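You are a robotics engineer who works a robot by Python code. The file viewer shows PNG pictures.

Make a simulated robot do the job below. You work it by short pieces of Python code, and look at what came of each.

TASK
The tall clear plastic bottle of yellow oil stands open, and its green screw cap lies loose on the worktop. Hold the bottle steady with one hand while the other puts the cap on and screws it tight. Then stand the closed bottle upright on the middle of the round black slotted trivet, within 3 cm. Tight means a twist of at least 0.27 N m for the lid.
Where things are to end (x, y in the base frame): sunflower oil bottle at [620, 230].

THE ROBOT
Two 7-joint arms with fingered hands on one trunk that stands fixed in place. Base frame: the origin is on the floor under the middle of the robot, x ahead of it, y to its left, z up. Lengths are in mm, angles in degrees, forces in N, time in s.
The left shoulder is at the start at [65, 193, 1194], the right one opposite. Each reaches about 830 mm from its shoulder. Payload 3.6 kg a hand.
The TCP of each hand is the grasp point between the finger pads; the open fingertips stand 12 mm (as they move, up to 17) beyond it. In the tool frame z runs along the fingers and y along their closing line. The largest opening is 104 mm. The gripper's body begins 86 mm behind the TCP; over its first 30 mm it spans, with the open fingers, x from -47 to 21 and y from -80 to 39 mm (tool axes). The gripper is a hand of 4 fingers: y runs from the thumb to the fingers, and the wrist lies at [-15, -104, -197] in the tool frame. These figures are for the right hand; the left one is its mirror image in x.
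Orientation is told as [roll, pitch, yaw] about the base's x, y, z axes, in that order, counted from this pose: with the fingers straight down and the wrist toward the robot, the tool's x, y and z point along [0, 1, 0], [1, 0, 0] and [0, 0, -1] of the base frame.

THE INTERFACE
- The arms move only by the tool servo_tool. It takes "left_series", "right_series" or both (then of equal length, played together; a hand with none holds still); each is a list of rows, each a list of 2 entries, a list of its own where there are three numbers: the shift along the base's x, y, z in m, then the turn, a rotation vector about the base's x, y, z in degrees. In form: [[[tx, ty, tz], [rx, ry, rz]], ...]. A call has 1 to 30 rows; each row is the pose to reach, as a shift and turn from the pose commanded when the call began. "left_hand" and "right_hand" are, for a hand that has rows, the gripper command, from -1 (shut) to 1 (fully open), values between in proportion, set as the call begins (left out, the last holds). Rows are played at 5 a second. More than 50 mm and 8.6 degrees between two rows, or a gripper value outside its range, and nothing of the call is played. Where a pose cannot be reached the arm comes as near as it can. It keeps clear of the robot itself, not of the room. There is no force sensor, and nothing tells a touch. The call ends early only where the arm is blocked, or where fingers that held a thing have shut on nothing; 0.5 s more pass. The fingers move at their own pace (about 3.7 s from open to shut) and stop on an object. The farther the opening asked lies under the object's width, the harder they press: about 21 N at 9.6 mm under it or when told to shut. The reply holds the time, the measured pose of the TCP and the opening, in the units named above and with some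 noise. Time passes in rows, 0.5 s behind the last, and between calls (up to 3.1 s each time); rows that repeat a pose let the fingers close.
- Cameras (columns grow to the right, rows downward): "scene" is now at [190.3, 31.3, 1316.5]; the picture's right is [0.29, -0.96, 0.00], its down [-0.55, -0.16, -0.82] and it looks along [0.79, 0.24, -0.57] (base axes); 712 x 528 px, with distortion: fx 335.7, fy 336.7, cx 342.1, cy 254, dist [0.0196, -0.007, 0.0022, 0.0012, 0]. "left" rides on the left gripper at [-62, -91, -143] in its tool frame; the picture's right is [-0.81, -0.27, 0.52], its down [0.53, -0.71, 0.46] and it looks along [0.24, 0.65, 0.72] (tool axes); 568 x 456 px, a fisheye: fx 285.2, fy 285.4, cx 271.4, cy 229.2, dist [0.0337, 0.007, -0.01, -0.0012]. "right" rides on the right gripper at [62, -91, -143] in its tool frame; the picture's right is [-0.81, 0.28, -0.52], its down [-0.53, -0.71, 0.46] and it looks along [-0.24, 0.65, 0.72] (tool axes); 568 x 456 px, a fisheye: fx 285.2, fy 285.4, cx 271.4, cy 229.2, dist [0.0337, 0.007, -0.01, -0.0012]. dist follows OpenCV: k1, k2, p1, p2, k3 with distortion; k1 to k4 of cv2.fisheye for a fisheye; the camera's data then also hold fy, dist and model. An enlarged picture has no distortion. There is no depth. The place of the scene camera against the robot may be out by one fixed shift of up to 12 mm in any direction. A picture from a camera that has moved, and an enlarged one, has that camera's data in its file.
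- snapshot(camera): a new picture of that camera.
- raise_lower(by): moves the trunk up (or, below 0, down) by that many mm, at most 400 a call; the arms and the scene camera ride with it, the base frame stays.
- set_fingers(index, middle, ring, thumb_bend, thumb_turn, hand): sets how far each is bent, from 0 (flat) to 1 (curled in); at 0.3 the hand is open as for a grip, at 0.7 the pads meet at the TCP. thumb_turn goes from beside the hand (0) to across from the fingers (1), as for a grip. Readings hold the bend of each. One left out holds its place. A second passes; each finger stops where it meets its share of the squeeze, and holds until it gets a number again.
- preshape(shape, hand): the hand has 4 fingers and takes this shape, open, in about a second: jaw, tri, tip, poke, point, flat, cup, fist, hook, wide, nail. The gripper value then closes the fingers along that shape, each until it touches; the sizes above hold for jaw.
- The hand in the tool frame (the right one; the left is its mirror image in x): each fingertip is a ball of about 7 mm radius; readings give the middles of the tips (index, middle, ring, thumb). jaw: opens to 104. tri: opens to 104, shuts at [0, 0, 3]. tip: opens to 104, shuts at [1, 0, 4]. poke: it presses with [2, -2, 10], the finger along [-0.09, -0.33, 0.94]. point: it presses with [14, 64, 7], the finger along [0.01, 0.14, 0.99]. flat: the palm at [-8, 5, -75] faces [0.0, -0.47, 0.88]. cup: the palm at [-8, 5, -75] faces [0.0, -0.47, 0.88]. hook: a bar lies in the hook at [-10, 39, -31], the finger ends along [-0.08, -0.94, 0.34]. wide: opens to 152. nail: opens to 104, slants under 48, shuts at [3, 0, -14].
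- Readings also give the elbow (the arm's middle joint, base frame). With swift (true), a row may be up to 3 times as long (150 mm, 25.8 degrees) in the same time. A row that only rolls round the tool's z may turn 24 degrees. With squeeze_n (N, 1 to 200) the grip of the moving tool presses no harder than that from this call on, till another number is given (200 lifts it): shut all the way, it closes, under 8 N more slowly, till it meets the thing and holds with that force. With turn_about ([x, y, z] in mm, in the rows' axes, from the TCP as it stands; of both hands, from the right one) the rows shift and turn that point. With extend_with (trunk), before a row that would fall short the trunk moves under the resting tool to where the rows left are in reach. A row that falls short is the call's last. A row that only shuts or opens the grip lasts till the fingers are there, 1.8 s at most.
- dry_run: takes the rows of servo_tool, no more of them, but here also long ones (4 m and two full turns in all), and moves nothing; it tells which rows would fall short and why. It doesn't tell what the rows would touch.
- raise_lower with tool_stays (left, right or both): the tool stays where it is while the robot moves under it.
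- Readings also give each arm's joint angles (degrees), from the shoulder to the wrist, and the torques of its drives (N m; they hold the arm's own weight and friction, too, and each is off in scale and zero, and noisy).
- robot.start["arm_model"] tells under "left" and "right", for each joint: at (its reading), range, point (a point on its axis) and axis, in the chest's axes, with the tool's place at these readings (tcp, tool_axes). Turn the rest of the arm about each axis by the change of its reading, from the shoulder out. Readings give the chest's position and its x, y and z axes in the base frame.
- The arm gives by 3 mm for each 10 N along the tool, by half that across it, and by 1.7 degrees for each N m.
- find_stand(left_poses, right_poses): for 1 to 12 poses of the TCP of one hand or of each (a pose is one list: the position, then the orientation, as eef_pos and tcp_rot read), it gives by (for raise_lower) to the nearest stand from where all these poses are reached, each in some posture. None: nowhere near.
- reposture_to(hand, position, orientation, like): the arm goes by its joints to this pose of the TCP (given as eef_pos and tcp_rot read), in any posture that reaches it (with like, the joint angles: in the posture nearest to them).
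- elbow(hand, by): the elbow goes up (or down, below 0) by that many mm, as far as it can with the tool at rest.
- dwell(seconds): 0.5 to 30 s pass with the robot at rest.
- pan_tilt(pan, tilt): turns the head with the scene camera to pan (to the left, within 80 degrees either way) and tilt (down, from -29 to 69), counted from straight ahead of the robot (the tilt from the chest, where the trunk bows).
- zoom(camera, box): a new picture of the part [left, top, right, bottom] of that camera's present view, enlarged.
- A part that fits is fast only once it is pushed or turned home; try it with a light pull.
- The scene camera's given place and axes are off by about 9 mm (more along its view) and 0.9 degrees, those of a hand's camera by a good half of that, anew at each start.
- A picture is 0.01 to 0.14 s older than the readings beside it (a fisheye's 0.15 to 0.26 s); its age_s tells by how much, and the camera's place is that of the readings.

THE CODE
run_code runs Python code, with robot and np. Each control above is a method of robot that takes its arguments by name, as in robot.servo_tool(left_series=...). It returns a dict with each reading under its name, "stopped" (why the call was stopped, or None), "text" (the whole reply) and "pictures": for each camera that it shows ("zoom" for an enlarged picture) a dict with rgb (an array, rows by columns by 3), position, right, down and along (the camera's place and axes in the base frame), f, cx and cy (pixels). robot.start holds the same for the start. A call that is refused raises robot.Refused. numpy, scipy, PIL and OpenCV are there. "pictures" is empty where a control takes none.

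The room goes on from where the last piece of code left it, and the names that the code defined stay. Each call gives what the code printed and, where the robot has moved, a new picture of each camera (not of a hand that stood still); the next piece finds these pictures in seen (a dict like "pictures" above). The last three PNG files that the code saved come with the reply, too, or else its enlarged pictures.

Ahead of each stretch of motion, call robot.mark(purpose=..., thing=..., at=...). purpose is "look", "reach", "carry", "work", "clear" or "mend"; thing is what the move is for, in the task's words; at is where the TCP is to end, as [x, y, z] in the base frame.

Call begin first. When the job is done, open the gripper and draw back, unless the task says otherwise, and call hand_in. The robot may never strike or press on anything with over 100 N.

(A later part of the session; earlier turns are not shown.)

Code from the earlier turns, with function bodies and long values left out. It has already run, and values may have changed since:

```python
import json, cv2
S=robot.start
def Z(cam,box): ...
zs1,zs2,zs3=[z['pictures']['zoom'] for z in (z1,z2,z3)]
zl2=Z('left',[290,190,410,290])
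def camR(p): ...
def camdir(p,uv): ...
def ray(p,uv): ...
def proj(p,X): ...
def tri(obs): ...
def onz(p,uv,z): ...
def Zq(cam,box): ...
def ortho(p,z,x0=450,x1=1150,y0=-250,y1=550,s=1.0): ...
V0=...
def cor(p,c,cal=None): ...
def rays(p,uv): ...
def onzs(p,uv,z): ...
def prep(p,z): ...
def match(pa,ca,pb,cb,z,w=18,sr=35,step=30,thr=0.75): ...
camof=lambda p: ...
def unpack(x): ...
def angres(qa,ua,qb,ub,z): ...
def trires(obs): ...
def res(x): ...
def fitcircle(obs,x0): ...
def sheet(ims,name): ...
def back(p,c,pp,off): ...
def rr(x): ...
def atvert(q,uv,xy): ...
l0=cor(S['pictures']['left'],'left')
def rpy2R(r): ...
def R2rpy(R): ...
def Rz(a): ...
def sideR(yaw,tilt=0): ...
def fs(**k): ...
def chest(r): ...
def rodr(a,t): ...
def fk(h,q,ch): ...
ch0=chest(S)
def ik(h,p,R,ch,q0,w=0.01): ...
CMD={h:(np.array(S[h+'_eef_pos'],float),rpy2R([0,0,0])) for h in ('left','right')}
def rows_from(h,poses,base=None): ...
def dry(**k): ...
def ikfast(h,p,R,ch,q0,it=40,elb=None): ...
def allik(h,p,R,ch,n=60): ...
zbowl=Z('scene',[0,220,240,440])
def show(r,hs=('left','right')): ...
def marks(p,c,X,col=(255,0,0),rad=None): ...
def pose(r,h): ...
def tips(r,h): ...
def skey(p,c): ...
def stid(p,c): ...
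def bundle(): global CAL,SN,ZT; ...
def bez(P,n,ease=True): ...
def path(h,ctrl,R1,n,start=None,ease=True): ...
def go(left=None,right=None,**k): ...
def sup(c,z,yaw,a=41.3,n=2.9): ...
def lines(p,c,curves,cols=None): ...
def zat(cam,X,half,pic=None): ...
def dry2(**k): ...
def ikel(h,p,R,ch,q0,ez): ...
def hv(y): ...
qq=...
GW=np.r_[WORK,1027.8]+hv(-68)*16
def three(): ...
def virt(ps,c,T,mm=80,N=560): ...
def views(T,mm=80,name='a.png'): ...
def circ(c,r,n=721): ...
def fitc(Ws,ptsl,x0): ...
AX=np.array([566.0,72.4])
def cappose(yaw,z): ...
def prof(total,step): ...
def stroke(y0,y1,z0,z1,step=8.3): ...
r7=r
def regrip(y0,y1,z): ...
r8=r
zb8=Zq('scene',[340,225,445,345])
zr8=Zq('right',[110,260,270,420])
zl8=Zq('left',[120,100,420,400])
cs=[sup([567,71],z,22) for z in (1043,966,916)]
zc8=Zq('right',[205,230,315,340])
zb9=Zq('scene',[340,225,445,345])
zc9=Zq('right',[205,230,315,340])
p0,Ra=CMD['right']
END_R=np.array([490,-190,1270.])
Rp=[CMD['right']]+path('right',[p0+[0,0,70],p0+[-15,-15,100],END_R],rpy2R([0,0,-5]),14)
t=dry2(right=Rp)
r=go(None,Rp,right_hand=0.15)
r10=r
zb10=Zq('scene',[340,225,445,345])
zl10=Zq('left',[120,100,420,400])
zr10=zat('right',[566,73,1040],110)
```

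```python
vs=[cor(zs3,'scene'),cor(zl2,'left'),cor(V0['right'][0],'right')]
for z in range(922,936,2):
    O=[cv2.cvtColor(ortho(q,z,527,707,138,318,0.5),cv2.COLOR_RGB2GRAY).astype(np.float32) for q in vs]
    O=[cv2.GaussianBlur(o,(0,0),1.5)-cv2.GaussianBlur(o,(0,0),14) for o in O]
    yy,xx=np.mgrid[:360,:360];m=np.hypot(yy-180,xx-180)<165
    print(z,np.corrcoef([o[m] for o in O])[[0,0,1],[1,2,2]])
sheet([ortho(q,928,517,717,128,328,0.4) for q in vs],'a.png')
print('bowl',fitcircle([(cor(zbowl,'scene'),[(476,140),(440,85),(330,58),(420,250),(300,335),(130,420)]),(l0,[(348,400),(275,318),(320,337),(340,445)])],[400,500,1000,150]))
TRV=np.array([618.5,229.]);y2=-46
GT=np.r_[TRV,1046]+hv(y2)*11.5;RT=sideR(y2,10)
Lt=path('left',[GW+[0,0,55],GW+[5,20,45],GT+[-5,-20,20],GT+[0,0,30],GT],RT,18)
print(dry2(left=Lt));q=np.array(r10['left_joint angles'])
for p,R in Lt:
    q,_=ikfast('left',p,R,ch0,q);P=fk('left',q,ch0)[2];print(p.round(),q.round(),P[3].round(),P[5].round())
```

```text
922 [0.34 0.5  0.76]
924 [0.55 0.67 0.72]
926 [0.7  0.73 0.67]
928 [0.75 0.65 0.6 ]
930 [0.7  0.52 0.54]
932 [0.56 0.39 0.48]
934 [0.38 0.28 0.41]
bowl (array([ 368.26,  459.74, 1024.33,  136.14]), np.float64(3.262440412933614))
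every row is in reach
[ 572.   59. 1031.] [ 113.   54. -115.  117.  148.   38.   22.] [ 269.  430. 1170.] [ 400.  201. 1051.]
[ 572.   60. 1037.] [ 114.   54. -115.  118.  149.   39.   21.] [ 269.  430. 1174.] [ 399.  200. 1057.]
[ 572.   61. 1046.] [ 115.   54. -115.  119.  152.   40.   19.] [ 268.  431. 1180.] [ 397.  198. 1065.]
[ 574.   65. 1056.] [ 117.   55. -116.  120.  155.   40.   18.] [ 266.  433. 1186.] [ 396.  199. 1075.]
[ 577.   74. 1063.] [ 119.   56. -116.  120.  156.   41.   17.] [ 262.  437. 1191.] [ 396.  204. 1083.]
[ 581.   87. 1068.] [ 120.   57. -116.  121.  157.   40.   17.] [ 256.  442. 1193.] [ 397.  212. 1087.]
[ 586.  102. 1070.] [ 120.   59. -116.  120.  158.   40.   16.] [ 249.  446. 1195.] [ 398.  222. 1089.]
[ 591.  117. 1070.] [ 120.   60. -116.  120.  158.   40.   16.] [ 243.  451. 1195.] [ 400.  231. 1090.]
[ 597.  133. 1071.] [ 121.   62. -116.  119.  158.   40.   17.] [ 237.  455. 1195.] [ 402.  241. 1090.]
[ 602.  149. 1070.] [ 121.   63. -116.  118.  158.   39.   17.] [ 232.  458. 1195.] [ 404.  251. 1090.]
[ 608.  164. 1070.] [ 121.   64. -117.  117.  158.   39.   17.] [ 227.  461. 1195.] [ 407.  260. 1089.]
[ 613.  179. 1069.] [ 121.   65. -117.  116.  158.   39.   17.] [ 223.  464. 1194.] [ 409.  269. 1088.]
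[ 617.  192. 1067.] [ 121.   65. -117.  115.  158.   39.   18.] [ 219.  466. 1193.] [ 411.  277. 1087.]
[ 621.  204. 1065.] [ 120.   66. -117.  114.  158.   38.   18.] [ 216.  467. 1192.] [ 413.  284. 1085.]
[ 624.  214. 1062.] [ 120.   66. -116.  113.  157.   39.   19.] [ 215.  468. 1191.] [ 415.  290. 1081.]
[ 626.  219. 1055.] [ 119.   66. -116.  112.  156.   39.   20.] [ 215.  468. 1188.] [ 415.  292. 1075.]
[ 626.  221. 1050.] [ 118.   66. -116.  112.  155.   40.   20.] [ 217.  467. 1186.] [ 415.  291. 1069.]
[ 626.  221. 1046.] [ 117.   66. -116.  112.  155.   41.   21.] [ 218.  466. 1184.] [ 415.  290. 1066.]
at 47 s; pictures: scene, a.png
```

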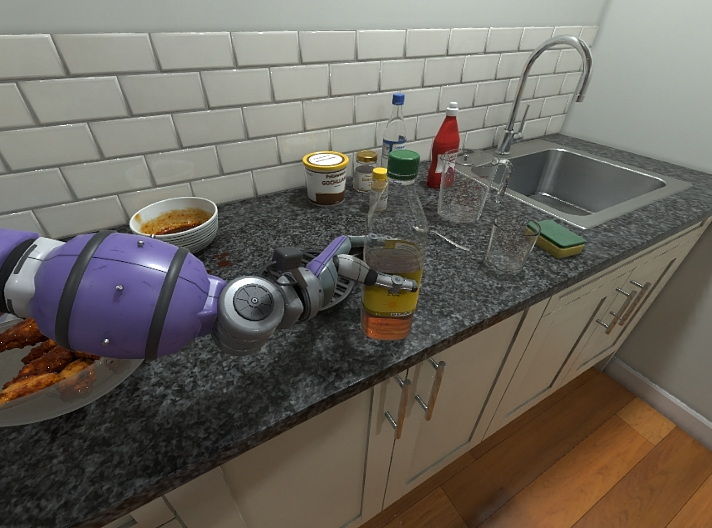

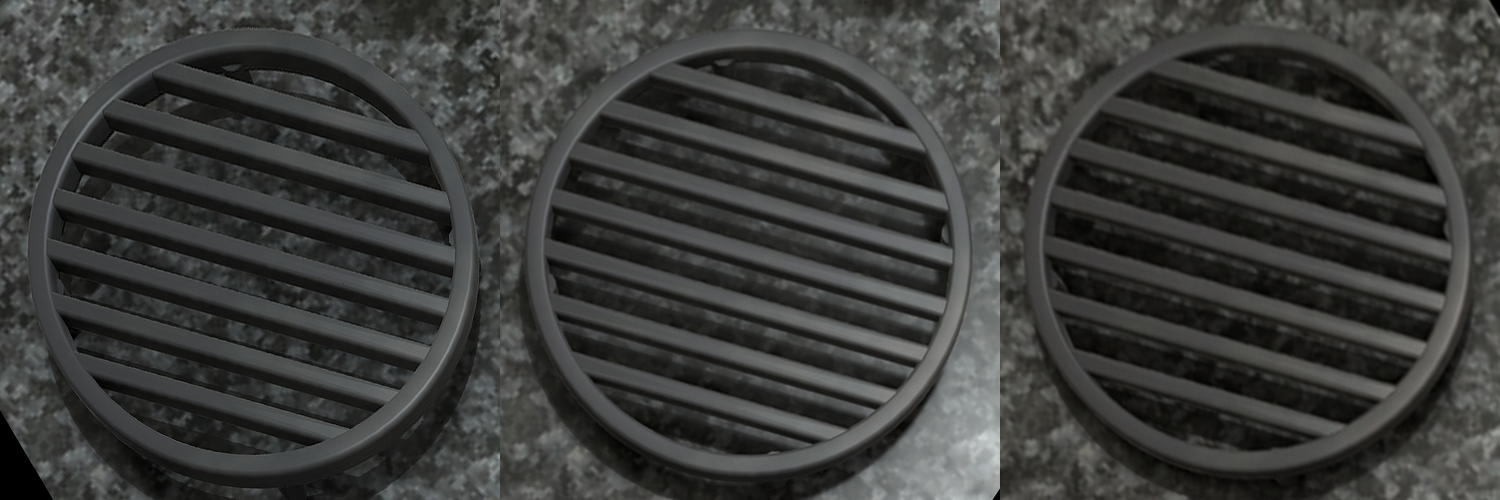

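```python
import os,glob
print(sorted(os.listdir('.'))[-12:]);print([f for f in sorted(os.listdir('.')) if 'right' in f])
Bw=[368.26,459.74,1024.33,136.14]
def up(p,k):
    q=dict(p);q['rgb']=cv2.resize(p['rgb'],None,fx=k,fy=k,interpolation=cv2.INTER_CUBIC)
    for a in ('f','fy'): q[a]=p[a]*k
    q['cx']=(p['cx']+.5)*k-.5;q['cy']=(p['cy']+.5)*k-.5;return q
a=lines(up(S['pictures']['left'],3),'left',[circ(Bw,Bw[3])])[842:,450:1162]
sheet([a,lines(zbowl,'scene',[circ(Bw,Bw[3])])],'a.png')
zw=Zq('scene',[20,200,330,400]);P,A=fk('left',r10['left_joint angles'],chest(r10))[2:]
def cyl(c,ax,rad):
    u=np.cross(ax,[1,0,0.]);u/=np.linalg.norm(u);v=np.cross(ax,u);t=np.linspace(0,2*np.pi,73)[:,None];return c+rad*(u*np.cos(t)+v*np.sin(t))
sheet([lines(zw,'scene',[cyl(P[5]+s*A[5],A[5],37) for s in (-40,40)]+[cyl(P[5]+s*A[4],A[4],rr_) for s,rr_ in ((60,40),(100,57),(150,57),(190,45))])],'b.png')
```

```text
['.mark', '.new', '.shown', 'a.png', 'b.png', 'c.png', 'now.json', 'o_left.png', 'o_right.png', 'o_scene.png', 'pics', 'printed.txt']
['o_right.png']
at 47 s; pictures: a.png, b.png
```

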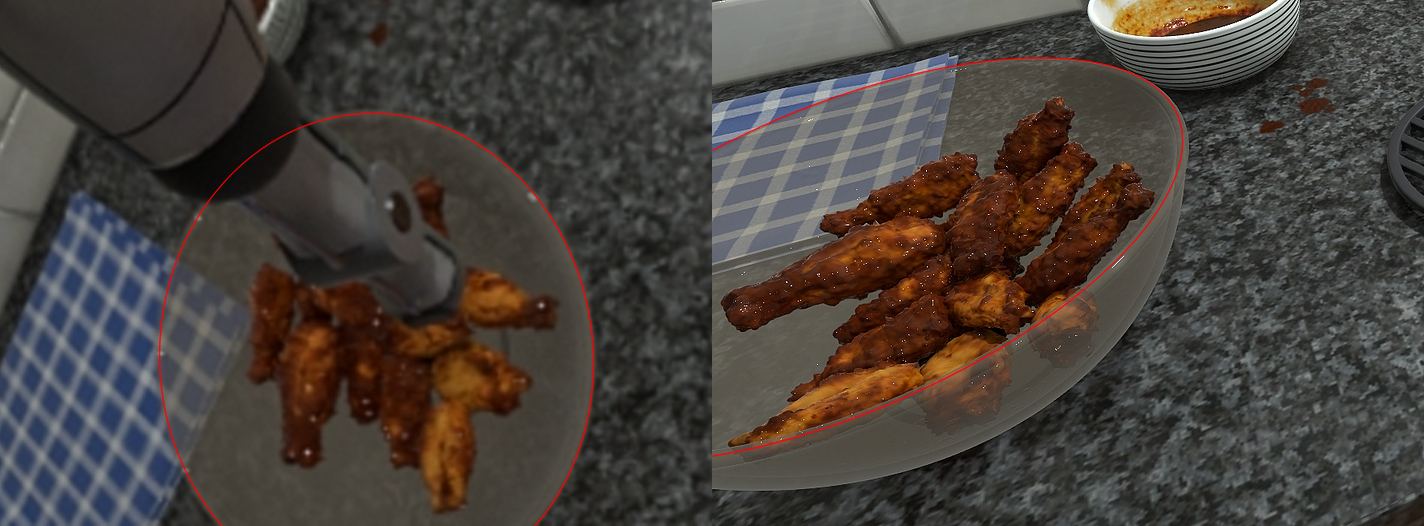

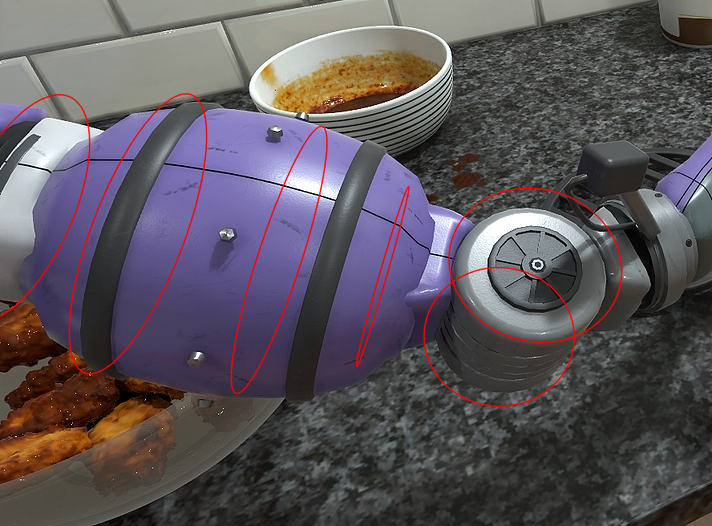

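```python
rim=circ(Bw,138,181)
def clear(q,ch):
    _,_,P,A=fk('left',q,ch);d=rim-P[5]
    s=d@A[4];rad=np.linalg.norm(d-s[:,None]*A[4],axis=1)
    ss=np.linspace(35,290,100);rr_=np.interp(ss,[35,45,60,85,110,150,190,210,290],[30,36,50,59,61,59,42,36,50])
    f=np.hypot(s[:,None]-ss,np.maximum(rad[:,None]-rr_,0)).min()
    s=d@A[5];rad=np.linalg.norm(d-s[:,None]*A[5],axis=1)
    return round(f),round(np.hypot(np.maximum(abs(s)-35,0),np.maximum(rad-35,0)).min())
ch=chest(r10);qn=np.array(r10['left_joint angles']);print('now',clear(qn,ch))
TRV=np.array([619.,228.])
for y2 in (-46,-42,-39,-36,-33):
    GT=np.r_[TRV,1046]+hv(y2)*11.5;RT=sideR(y2,10)
    P_,f=bez([GW,GW+[0,0,50],GW+[5,20,38],GT+[-5,-20,14],GT+[0,0,24],GT],18)
    Lt=[(p,sideR(-68+(y2+68)*min(1,ff/0.96)**1.6,10)) for p,ff in zip(P_,f)]
    print(y2,[(ez,clear(qq:=ikel('left',GT,RT,ch,qn,ez),ch),int(qq[4])) for ez in (1160,1190,1220)],dry2(left=Lt))
```

```text
now (13, 75)
-46 [(1160, (17, 17), 157), (1190, (26, 19), 154), (1220, (34, 19), 151)] every row is in reach
-42 [(1160, (13, 21), 160), (1190, (22, 26), 158), (1220, (32, 28), 156)] every row is in reach
-39 [(1160, (12, 26), 162), (1190, (21, 30), 160), (1220, (31, 34), 159)] every row is in reach
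-36 [(1160, (11, 34), 163), (1190, (21, 36), 163), (1220, (31, 39), 162)] every row is in reach
-33 [(1160, (11, 44), 165), (1190, (22, 44), 165), (1220, (32, 46), 165)] left hand would fall short: row 15, 16, 17 (row 15: joint 3, 5 at its end (1 is at the shoulder); short by 6.0 mm and 2.0 degrees; another posture of the arm reaches the
at 47 s; pictures: scene
```

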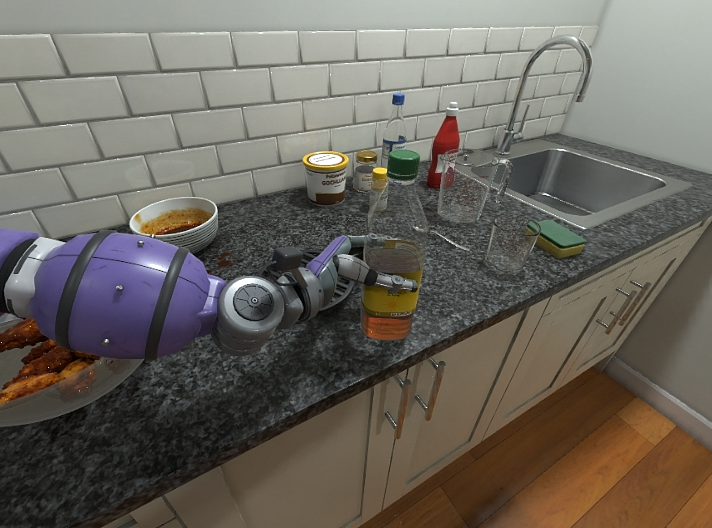

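```python
y2=-44
GT=np.r_[TRV,1045.8]+hv(y2)*11.5;RT=sideR(y2,10)
P_,f=bez([GW,GW+[0,0,58],GW+[5,15,42],GT+[-5,-20,16],GT+[0,0,26],GT],18)
Lt=[(p,sideR(-68+(y2+68)*min(1,ff/0.94)**1.6,10)) for p,ff in zip(P_,f)]
robot.mark(purpose='carry',thing='sunflower oil bottle',at=GT.tolist())
r=robot.elbow(hand='left',by=40);show(r,['left']);print(clear(np.array(r['left_joint angles']),chest(r)))
t=dry(left=Lt);print(t);assert 'every row' in t
r=go(Lt);show(r,['left']);r11=r;print(GT,clear(np.array(r['left_joint angles']),chest(r)))
zs=Zq('scene',[210,130,400,330]);zl=Zq('left',[40,250,260,456]);zr=zat('right',[618,228,980],70)
sheet([zs['rgb']],'a.png');sheet([zl['rgb'],zr['rgb']],'b.png')
```

```text
t 47.7 stopped None chest [46.8, -0.4, 1203.5]
left [572.0, 59.7, 1027.6] [-79.9, 0.2, 21.8] w 83.1 bend [0.39, 0.45, 0.43, 0.36, 0.99] elbow [285.2, 414.8, 1209.5]
   q [124.2, 49.2, -130.2, 115.9, 142.0, 42.1, 34.9] tau [14.34, -0.59, 10.81, 0.28, -0.57, 1.07, -0.1]
   tips [[-6.0, 46.0, 5.9], [10.3, 38.6, 6.0], [28.1, 41.7, 1.3], [1.4, -45.7, 3.3]]
(28, 74)
every row is in reach
left fingertips at the last pose, as now bent (base frame): [[664.0, 248.0, 1051.0], [657.0, 245.0, 1034.0], [654.0, 253.0, 1018.0], [598.0, 184.0, 1044.0]]
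t 51.5 stopped None chest [46.9, 0.4, 1202.3]
left [628.2, 219.8, 1046.9] [-80.0, 0.1, 45.8] w 83.1 bend [0.39, 0.45, 0.44, 0.36, 0.99] elbow [232.1, 455.1, 1200.9]
   q [125.5, 62.4, -127.0, 112.6, 155.5, 46.0, 25.7] tau [14.0, -2.04, 12.88, 0.05, -0.95, 1.2, 0.09]
   tips [[-5.2, 45.8, 6.0], [10.3, 38.6, 6.0], [28.1, 41.7, 1.3], [1.4, -45.7, 3.3]]
[ 627.27  220.01 1045.8 ] (28, 23)
at 52 s; pictures: scene, left, a.png, b.png
```

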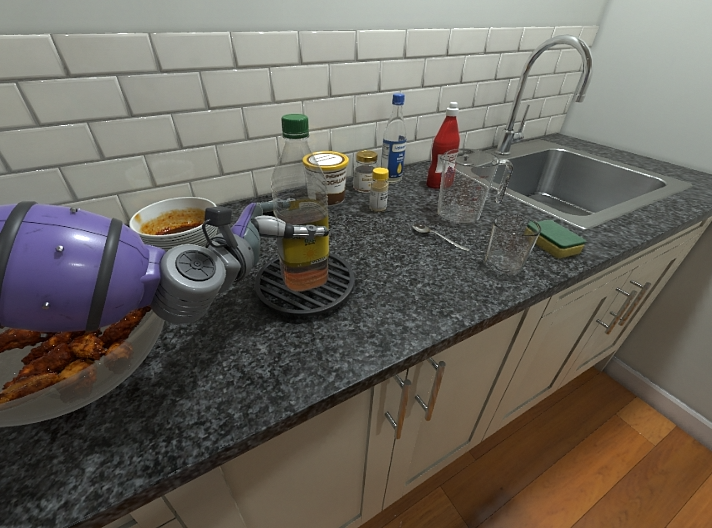

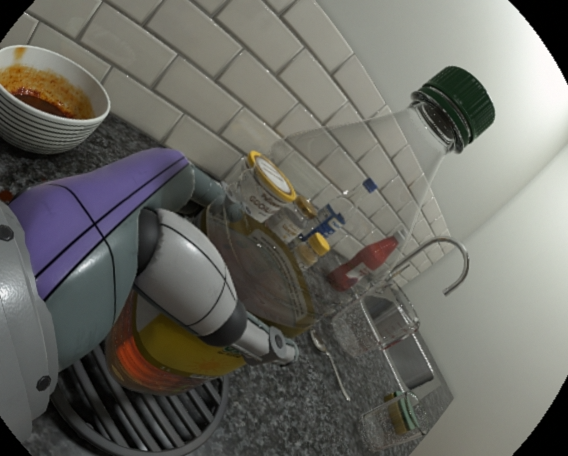

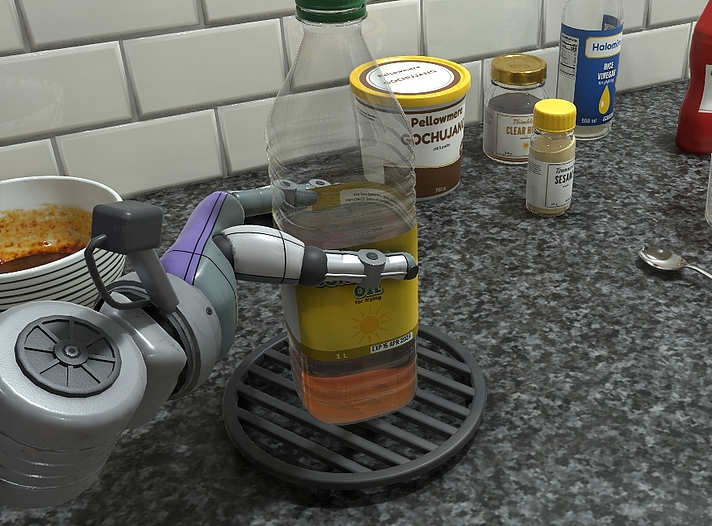

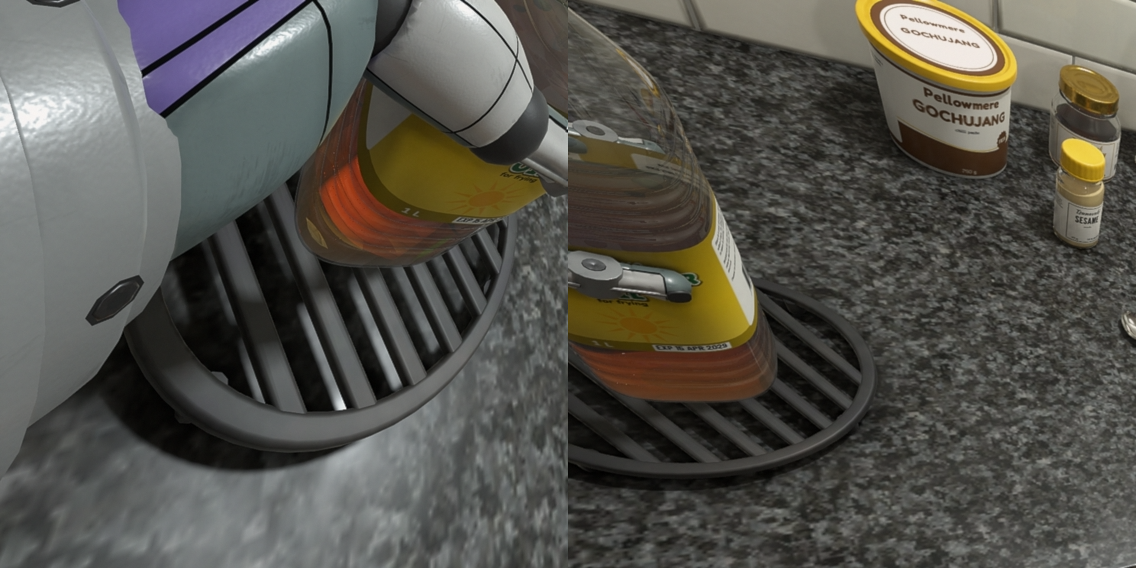

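```python
r=go([(GT+[0,0,-1.3],RT),(GT+[0,0,-2.3],RT)]);show(r,['left']);print(CMD['left'][0])
p0=CMD['left'][0];END_L=p0-hv(y2)*125+[0,0,95]
Lr=[CMD['left']]+path('left',[p0-hv(y2)*45+[0,0,45],p0-hv(y2)*90+[0,0,70],END_L],sideR(y2-3,20),10)
print(dry2(left=Lr));q=np.array(r['left_joint angles'])
for p,R in Lr:
    q,_=ikfast('left',p,R,ch,q);print(p.round(),clear(q,ch),(R.T@(np.r_[TRV,p[2]]-p)).round())
```

```text
t 52.2 stopped None chest [46.5, 0.2, 1203.2]
left [626.8, 220.9, 1046.1] [-80.0, 0.0, 45.8] w 83.1 bend [0.39, 0.45, 0.44, 0.36, 0.99] elbow [232.1, 455.1, 1200.9]
   q [125.3, 62.4, -127.0, 112.4, 155.2, 46.0, 25.8] tau [11.38, -1.62, 9.97, -0.38, -0.62, 0.4, 0.01]
   tips [[-5.2, 45.8, 6.0], [10.3, 38.6, 6.0], [28.1, 41.7, 1.3], [0.0, -46.3, 4.1]]
[ 627.27  220.01 1043.5 ]
left hand would fall short: row 6, 7, 8, 9, 10, 11 (row 6: joint 3, 5 at its end (1 is at the shoulder); short by 8.0 mm and 1.0 degrees; another posture of the arm reach
[ 627.  220. 1044.] (27, 21) [  2.  -0. -11.]
[ 624.  223. 1048.] (32, 24) [ 1. -0. -7.]
[ 618.  229. 1056.] (42, 30) [-0.  0.  2.]
[ 609.  238. 1067.] (55, 38) [-3.  0. 14.]
[ 597.  249. 1081.] (74, 46) [-7.  1. 30.]
[ 584.  262. 1094.] (95, 70) [-13.   1.  47.]
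[ 571.  275. 1107.] (106, 98) [-19.   2.  64.]
[ 558.  287. 1119.] (100, 106) [-26.   3.  80.]
[ 548.  296. 1128.] (96, 110) [-32.   5.  93.]
[ 541.  303. 1135.] (106, 119) [-36.   5. 102.]
[ 537.  307. 1138.] (155, 125) [-39.   6. 107.]
at 52 s; pictures: scene
```

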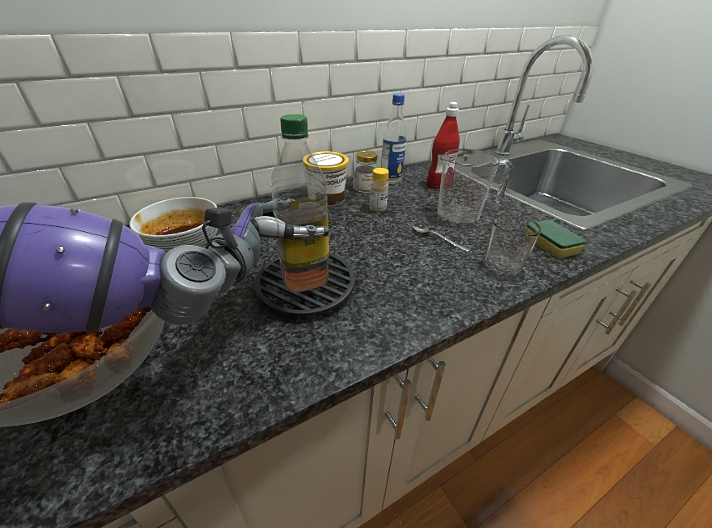

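```python
opts={}
for dy,tl,dz in ((-12,10,60),(-20,10,60),(-20,5,70),(-26,10,70)):
    E=p0-hv(y2+dy*.7)*135+[0,0,dz]
    L=[CMD['left']]+path('left',[p0-hv(y2)*40+[0,0,40],p0-hv(y2+dy*.4)*90+[0,0,dz-8],E],sideR(y2+dy,tl),10)
    opts[(dy,tl,dz)]=L;print(dy,tl,dz,dry2(left=L));q=np.array(r['left_joint angles']);o=[]
    for p,R in L:
        q,_=ikfast('left',p,R,ch,q);o.append([min(clear(q,ch)),q[4],*(R.T@(np.r_[TRV,p[2]]-p))[1:]])
    print(np.array(o).T.round())
```

```text
-12 10 60 every row is in reach
[[ 21.  22.  23.  23.  24.  35.  54.  64.  62.  60.  58.]
 [155. 155. 154. 154. 153. 152. 151. 148. 143. 135. 129.]
 [ -0.  -0.  -0.  -0.  -0.   0.   1.   3.   4.   5.   6.]
 [-11.  -7.   1.  14.  31.  50.  70.  89. 105. 116. 122.]]
-20 10 60 every row is in reach
[[ 21.  21.  21.  19.  23.  46.  70.  68.  68.  68.  68.]
 [155. 154. 153. 152. 149. 144. 132.  93.  41.  23.  18.]
 [ -0.  -0.  -0.  -0.  -0.   1.   2.   5.   7.   9.  10.]
 [-11.  -7.   2.  14.  31.  51.  71.  89. 105. 116. 122.]]
-20 5 70 every row is in reach
[[ 21.  21.  19.  16.  20.  46.  67.  65.  64.  64.  63.]
 [155. 154. 153. 150. 146. 138. 123.  89.  55.  39.  34.]
 [ -0.  -0.  -0.  -0.  -0.   1.   3.   5.   7.   9.  10.]
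 [-11.  -7.   2.  15.  31.  51.  71.  90. 106. 117. 123.]]
-26 10 70 every row is in reach
[[ 21.  21.  19.  17.  28.  58.  73.  78.  81.  82.  83.]
 [155. 154. 153. 150. 145. 136.  98.  35.  19.  14.  12.]
 [ -0.  -0.  -0.  -1.  -0.   1.   3.   6.   9.  12.  13.]
 [-11.  -7.   2.  15.  31.  51.  70.  89. 105. 116. 122.]]
at 52 s; pictures: scene
```

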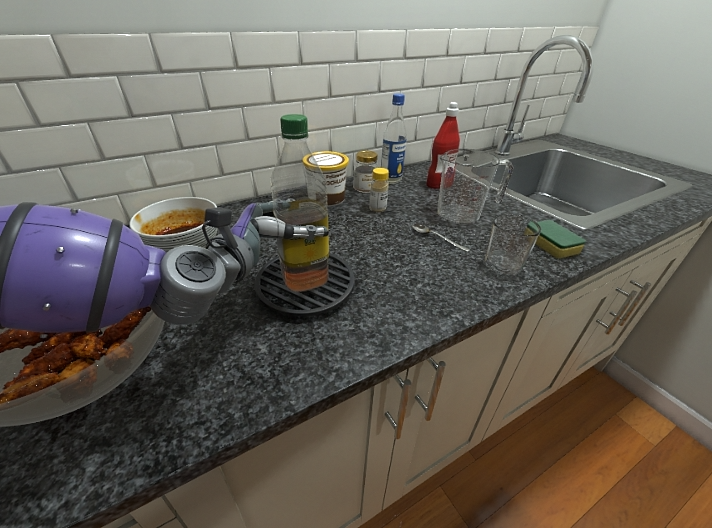

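```python
dy=-13;E=p0-hv(y2+dy*.7)*140+[0,0,72]
L=[CMD['left']]+path('left',[p0-hv(y2)*30+[0,0,48],p0-hv(y2+dy*.4)*90+[0,0,66],E],sideR(y2+dy,10),10)
t=dry2(left=L);print(t)
if 'every row' not in t: L=opts[(-12,10,60)]
robot.mark(purpose='clear',thing='sunflower oil bottle',at=L[-1][0].tolist())
r=go(L,left_hand=0.7);show(r);r12=r;print(clear(np.array(r['left_joint angles']),chest(r)))
W12=views([619,228,1195],mm=90)
zs=Zq('scene',[190,100,420,335])
cs=[sup(TRV,z,38) for z in (1062,985,933)]+[circ([616.6,227.8,928],89.3)]
sc=robot.snapshot(camera='scene')['pictures']['scene']
sheet([lines(zs,'scene',cs),sc['rgb']//2+S['pictures']['scene']['rgb']//2],'b.png')
```

```text
every row is in reach
t 55.8 stopped None chest [46.5, 0.1, 1203.1]
left [542.1, 332.9, 1115.3] [-79.7, 0.1, 32.9] w 128.6 bend [0.23, 0.23, 0.22, 0.0, 1.0] elbow [72.2, 506.7, 1178.2]
   q [141.8, 94.9, -125.2, 112.7, 154.7, -0.8, 13.5] tau [6.93, -5.8, 10.87, 0.36, -0.02, 0.39, -0.05]
   tips [[-5.8, 71.6, -5.2], [10.9, 72.2, -3.8], [28.0, 72.2, -8.0], [-0.2, -72.5, -6.3]]
right [490.2, -189.8, 1270.7] [0.1, -0.1, -4.0] w 59.7 bend [0.47, 0.47, 0.95, 0.47, 1.0] elbow [244.6, -410.9, 1325.4]
   q [151.0, 49.4, -82.9, 102.8, 88.6, -97.7, 56.4] tau [17.09, -4.53, 3.32, -3.34, -0.59, 0.53, 0.01]
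   tips [[9.2, 37.9, 3.2], [-8.0, 36.7, 3.6], [-25.3, -6.9, -54.8], [0.4, -37.4, 3.5]]
(66, 110)
Traceback (most recent call last):
  File "code42", line 12, in <module>
    sheet([lines(zs,'scene',cs),sc['rgb']//2+S['pictures']['scene']['rgb']//2],'b.png')
    ~~~~~^^^^^^^^^^^^^^^^^^^^^^^^^^^^^^^^^^^^^^^^^^^^^^^^^^^^^^^^^^^^^^^^^^^^^^^^^^^^^^
  File "code7", line 14, in sheet
    Image.fromarray(np.hstack(ims)).save(name)
                    ~~~~~~~~~^^^^^
ValueError: all the input array dimensions except for the concatenation axis must match exactly, but along dimension 0, the array at index 0 has size 526 and the array at index 1 has size 528
at 56 s; pictures: scene, left, a.png
```

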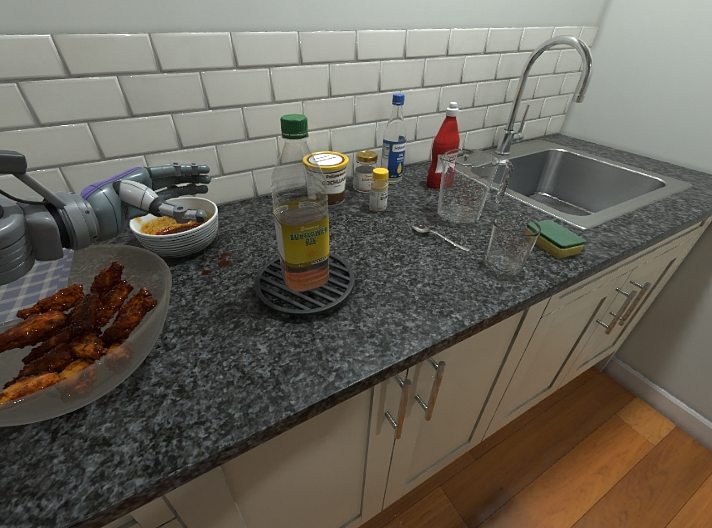

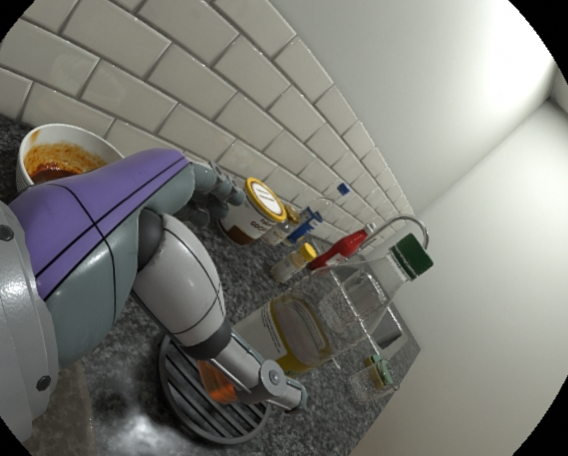

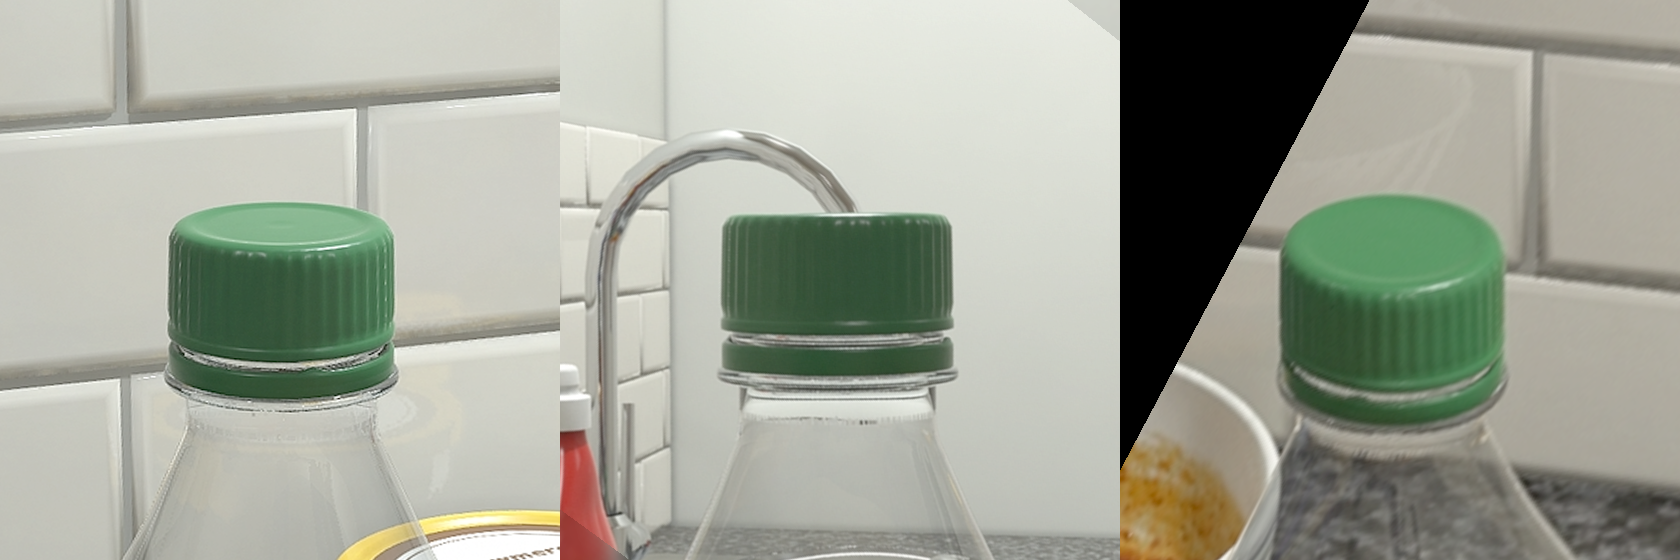

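```python
print('cap top',tri([(W12[0],(281,225)),(W12[1],(837-560,213)),(W12[2],(1392-1120,238))]))
sheet([lines(zs,'scene',cs),(sc['rgb']//2+S['pictures']['scene']['rgb']//2)[:526]],'b.png')
```

```text
cap top (array([ 618.11,  228.03, 1204.39]), array([0.56, 1.68, 1.48]))
at 56 s; pictures: b.png
```

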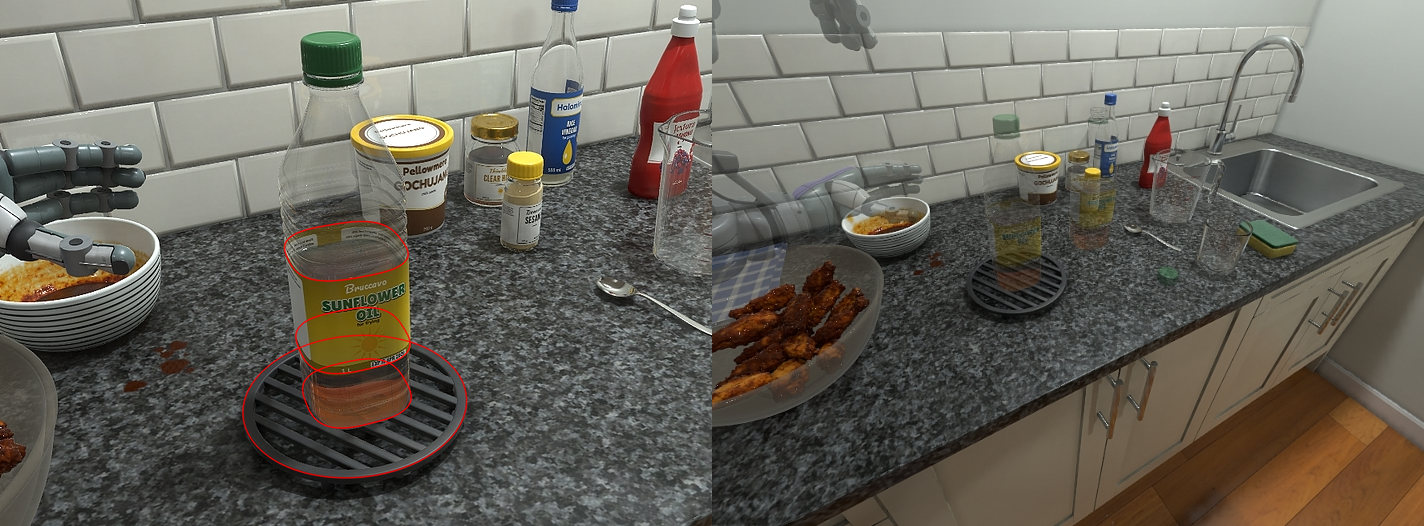

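Request:
hand_in()

```text
Handed in.
```

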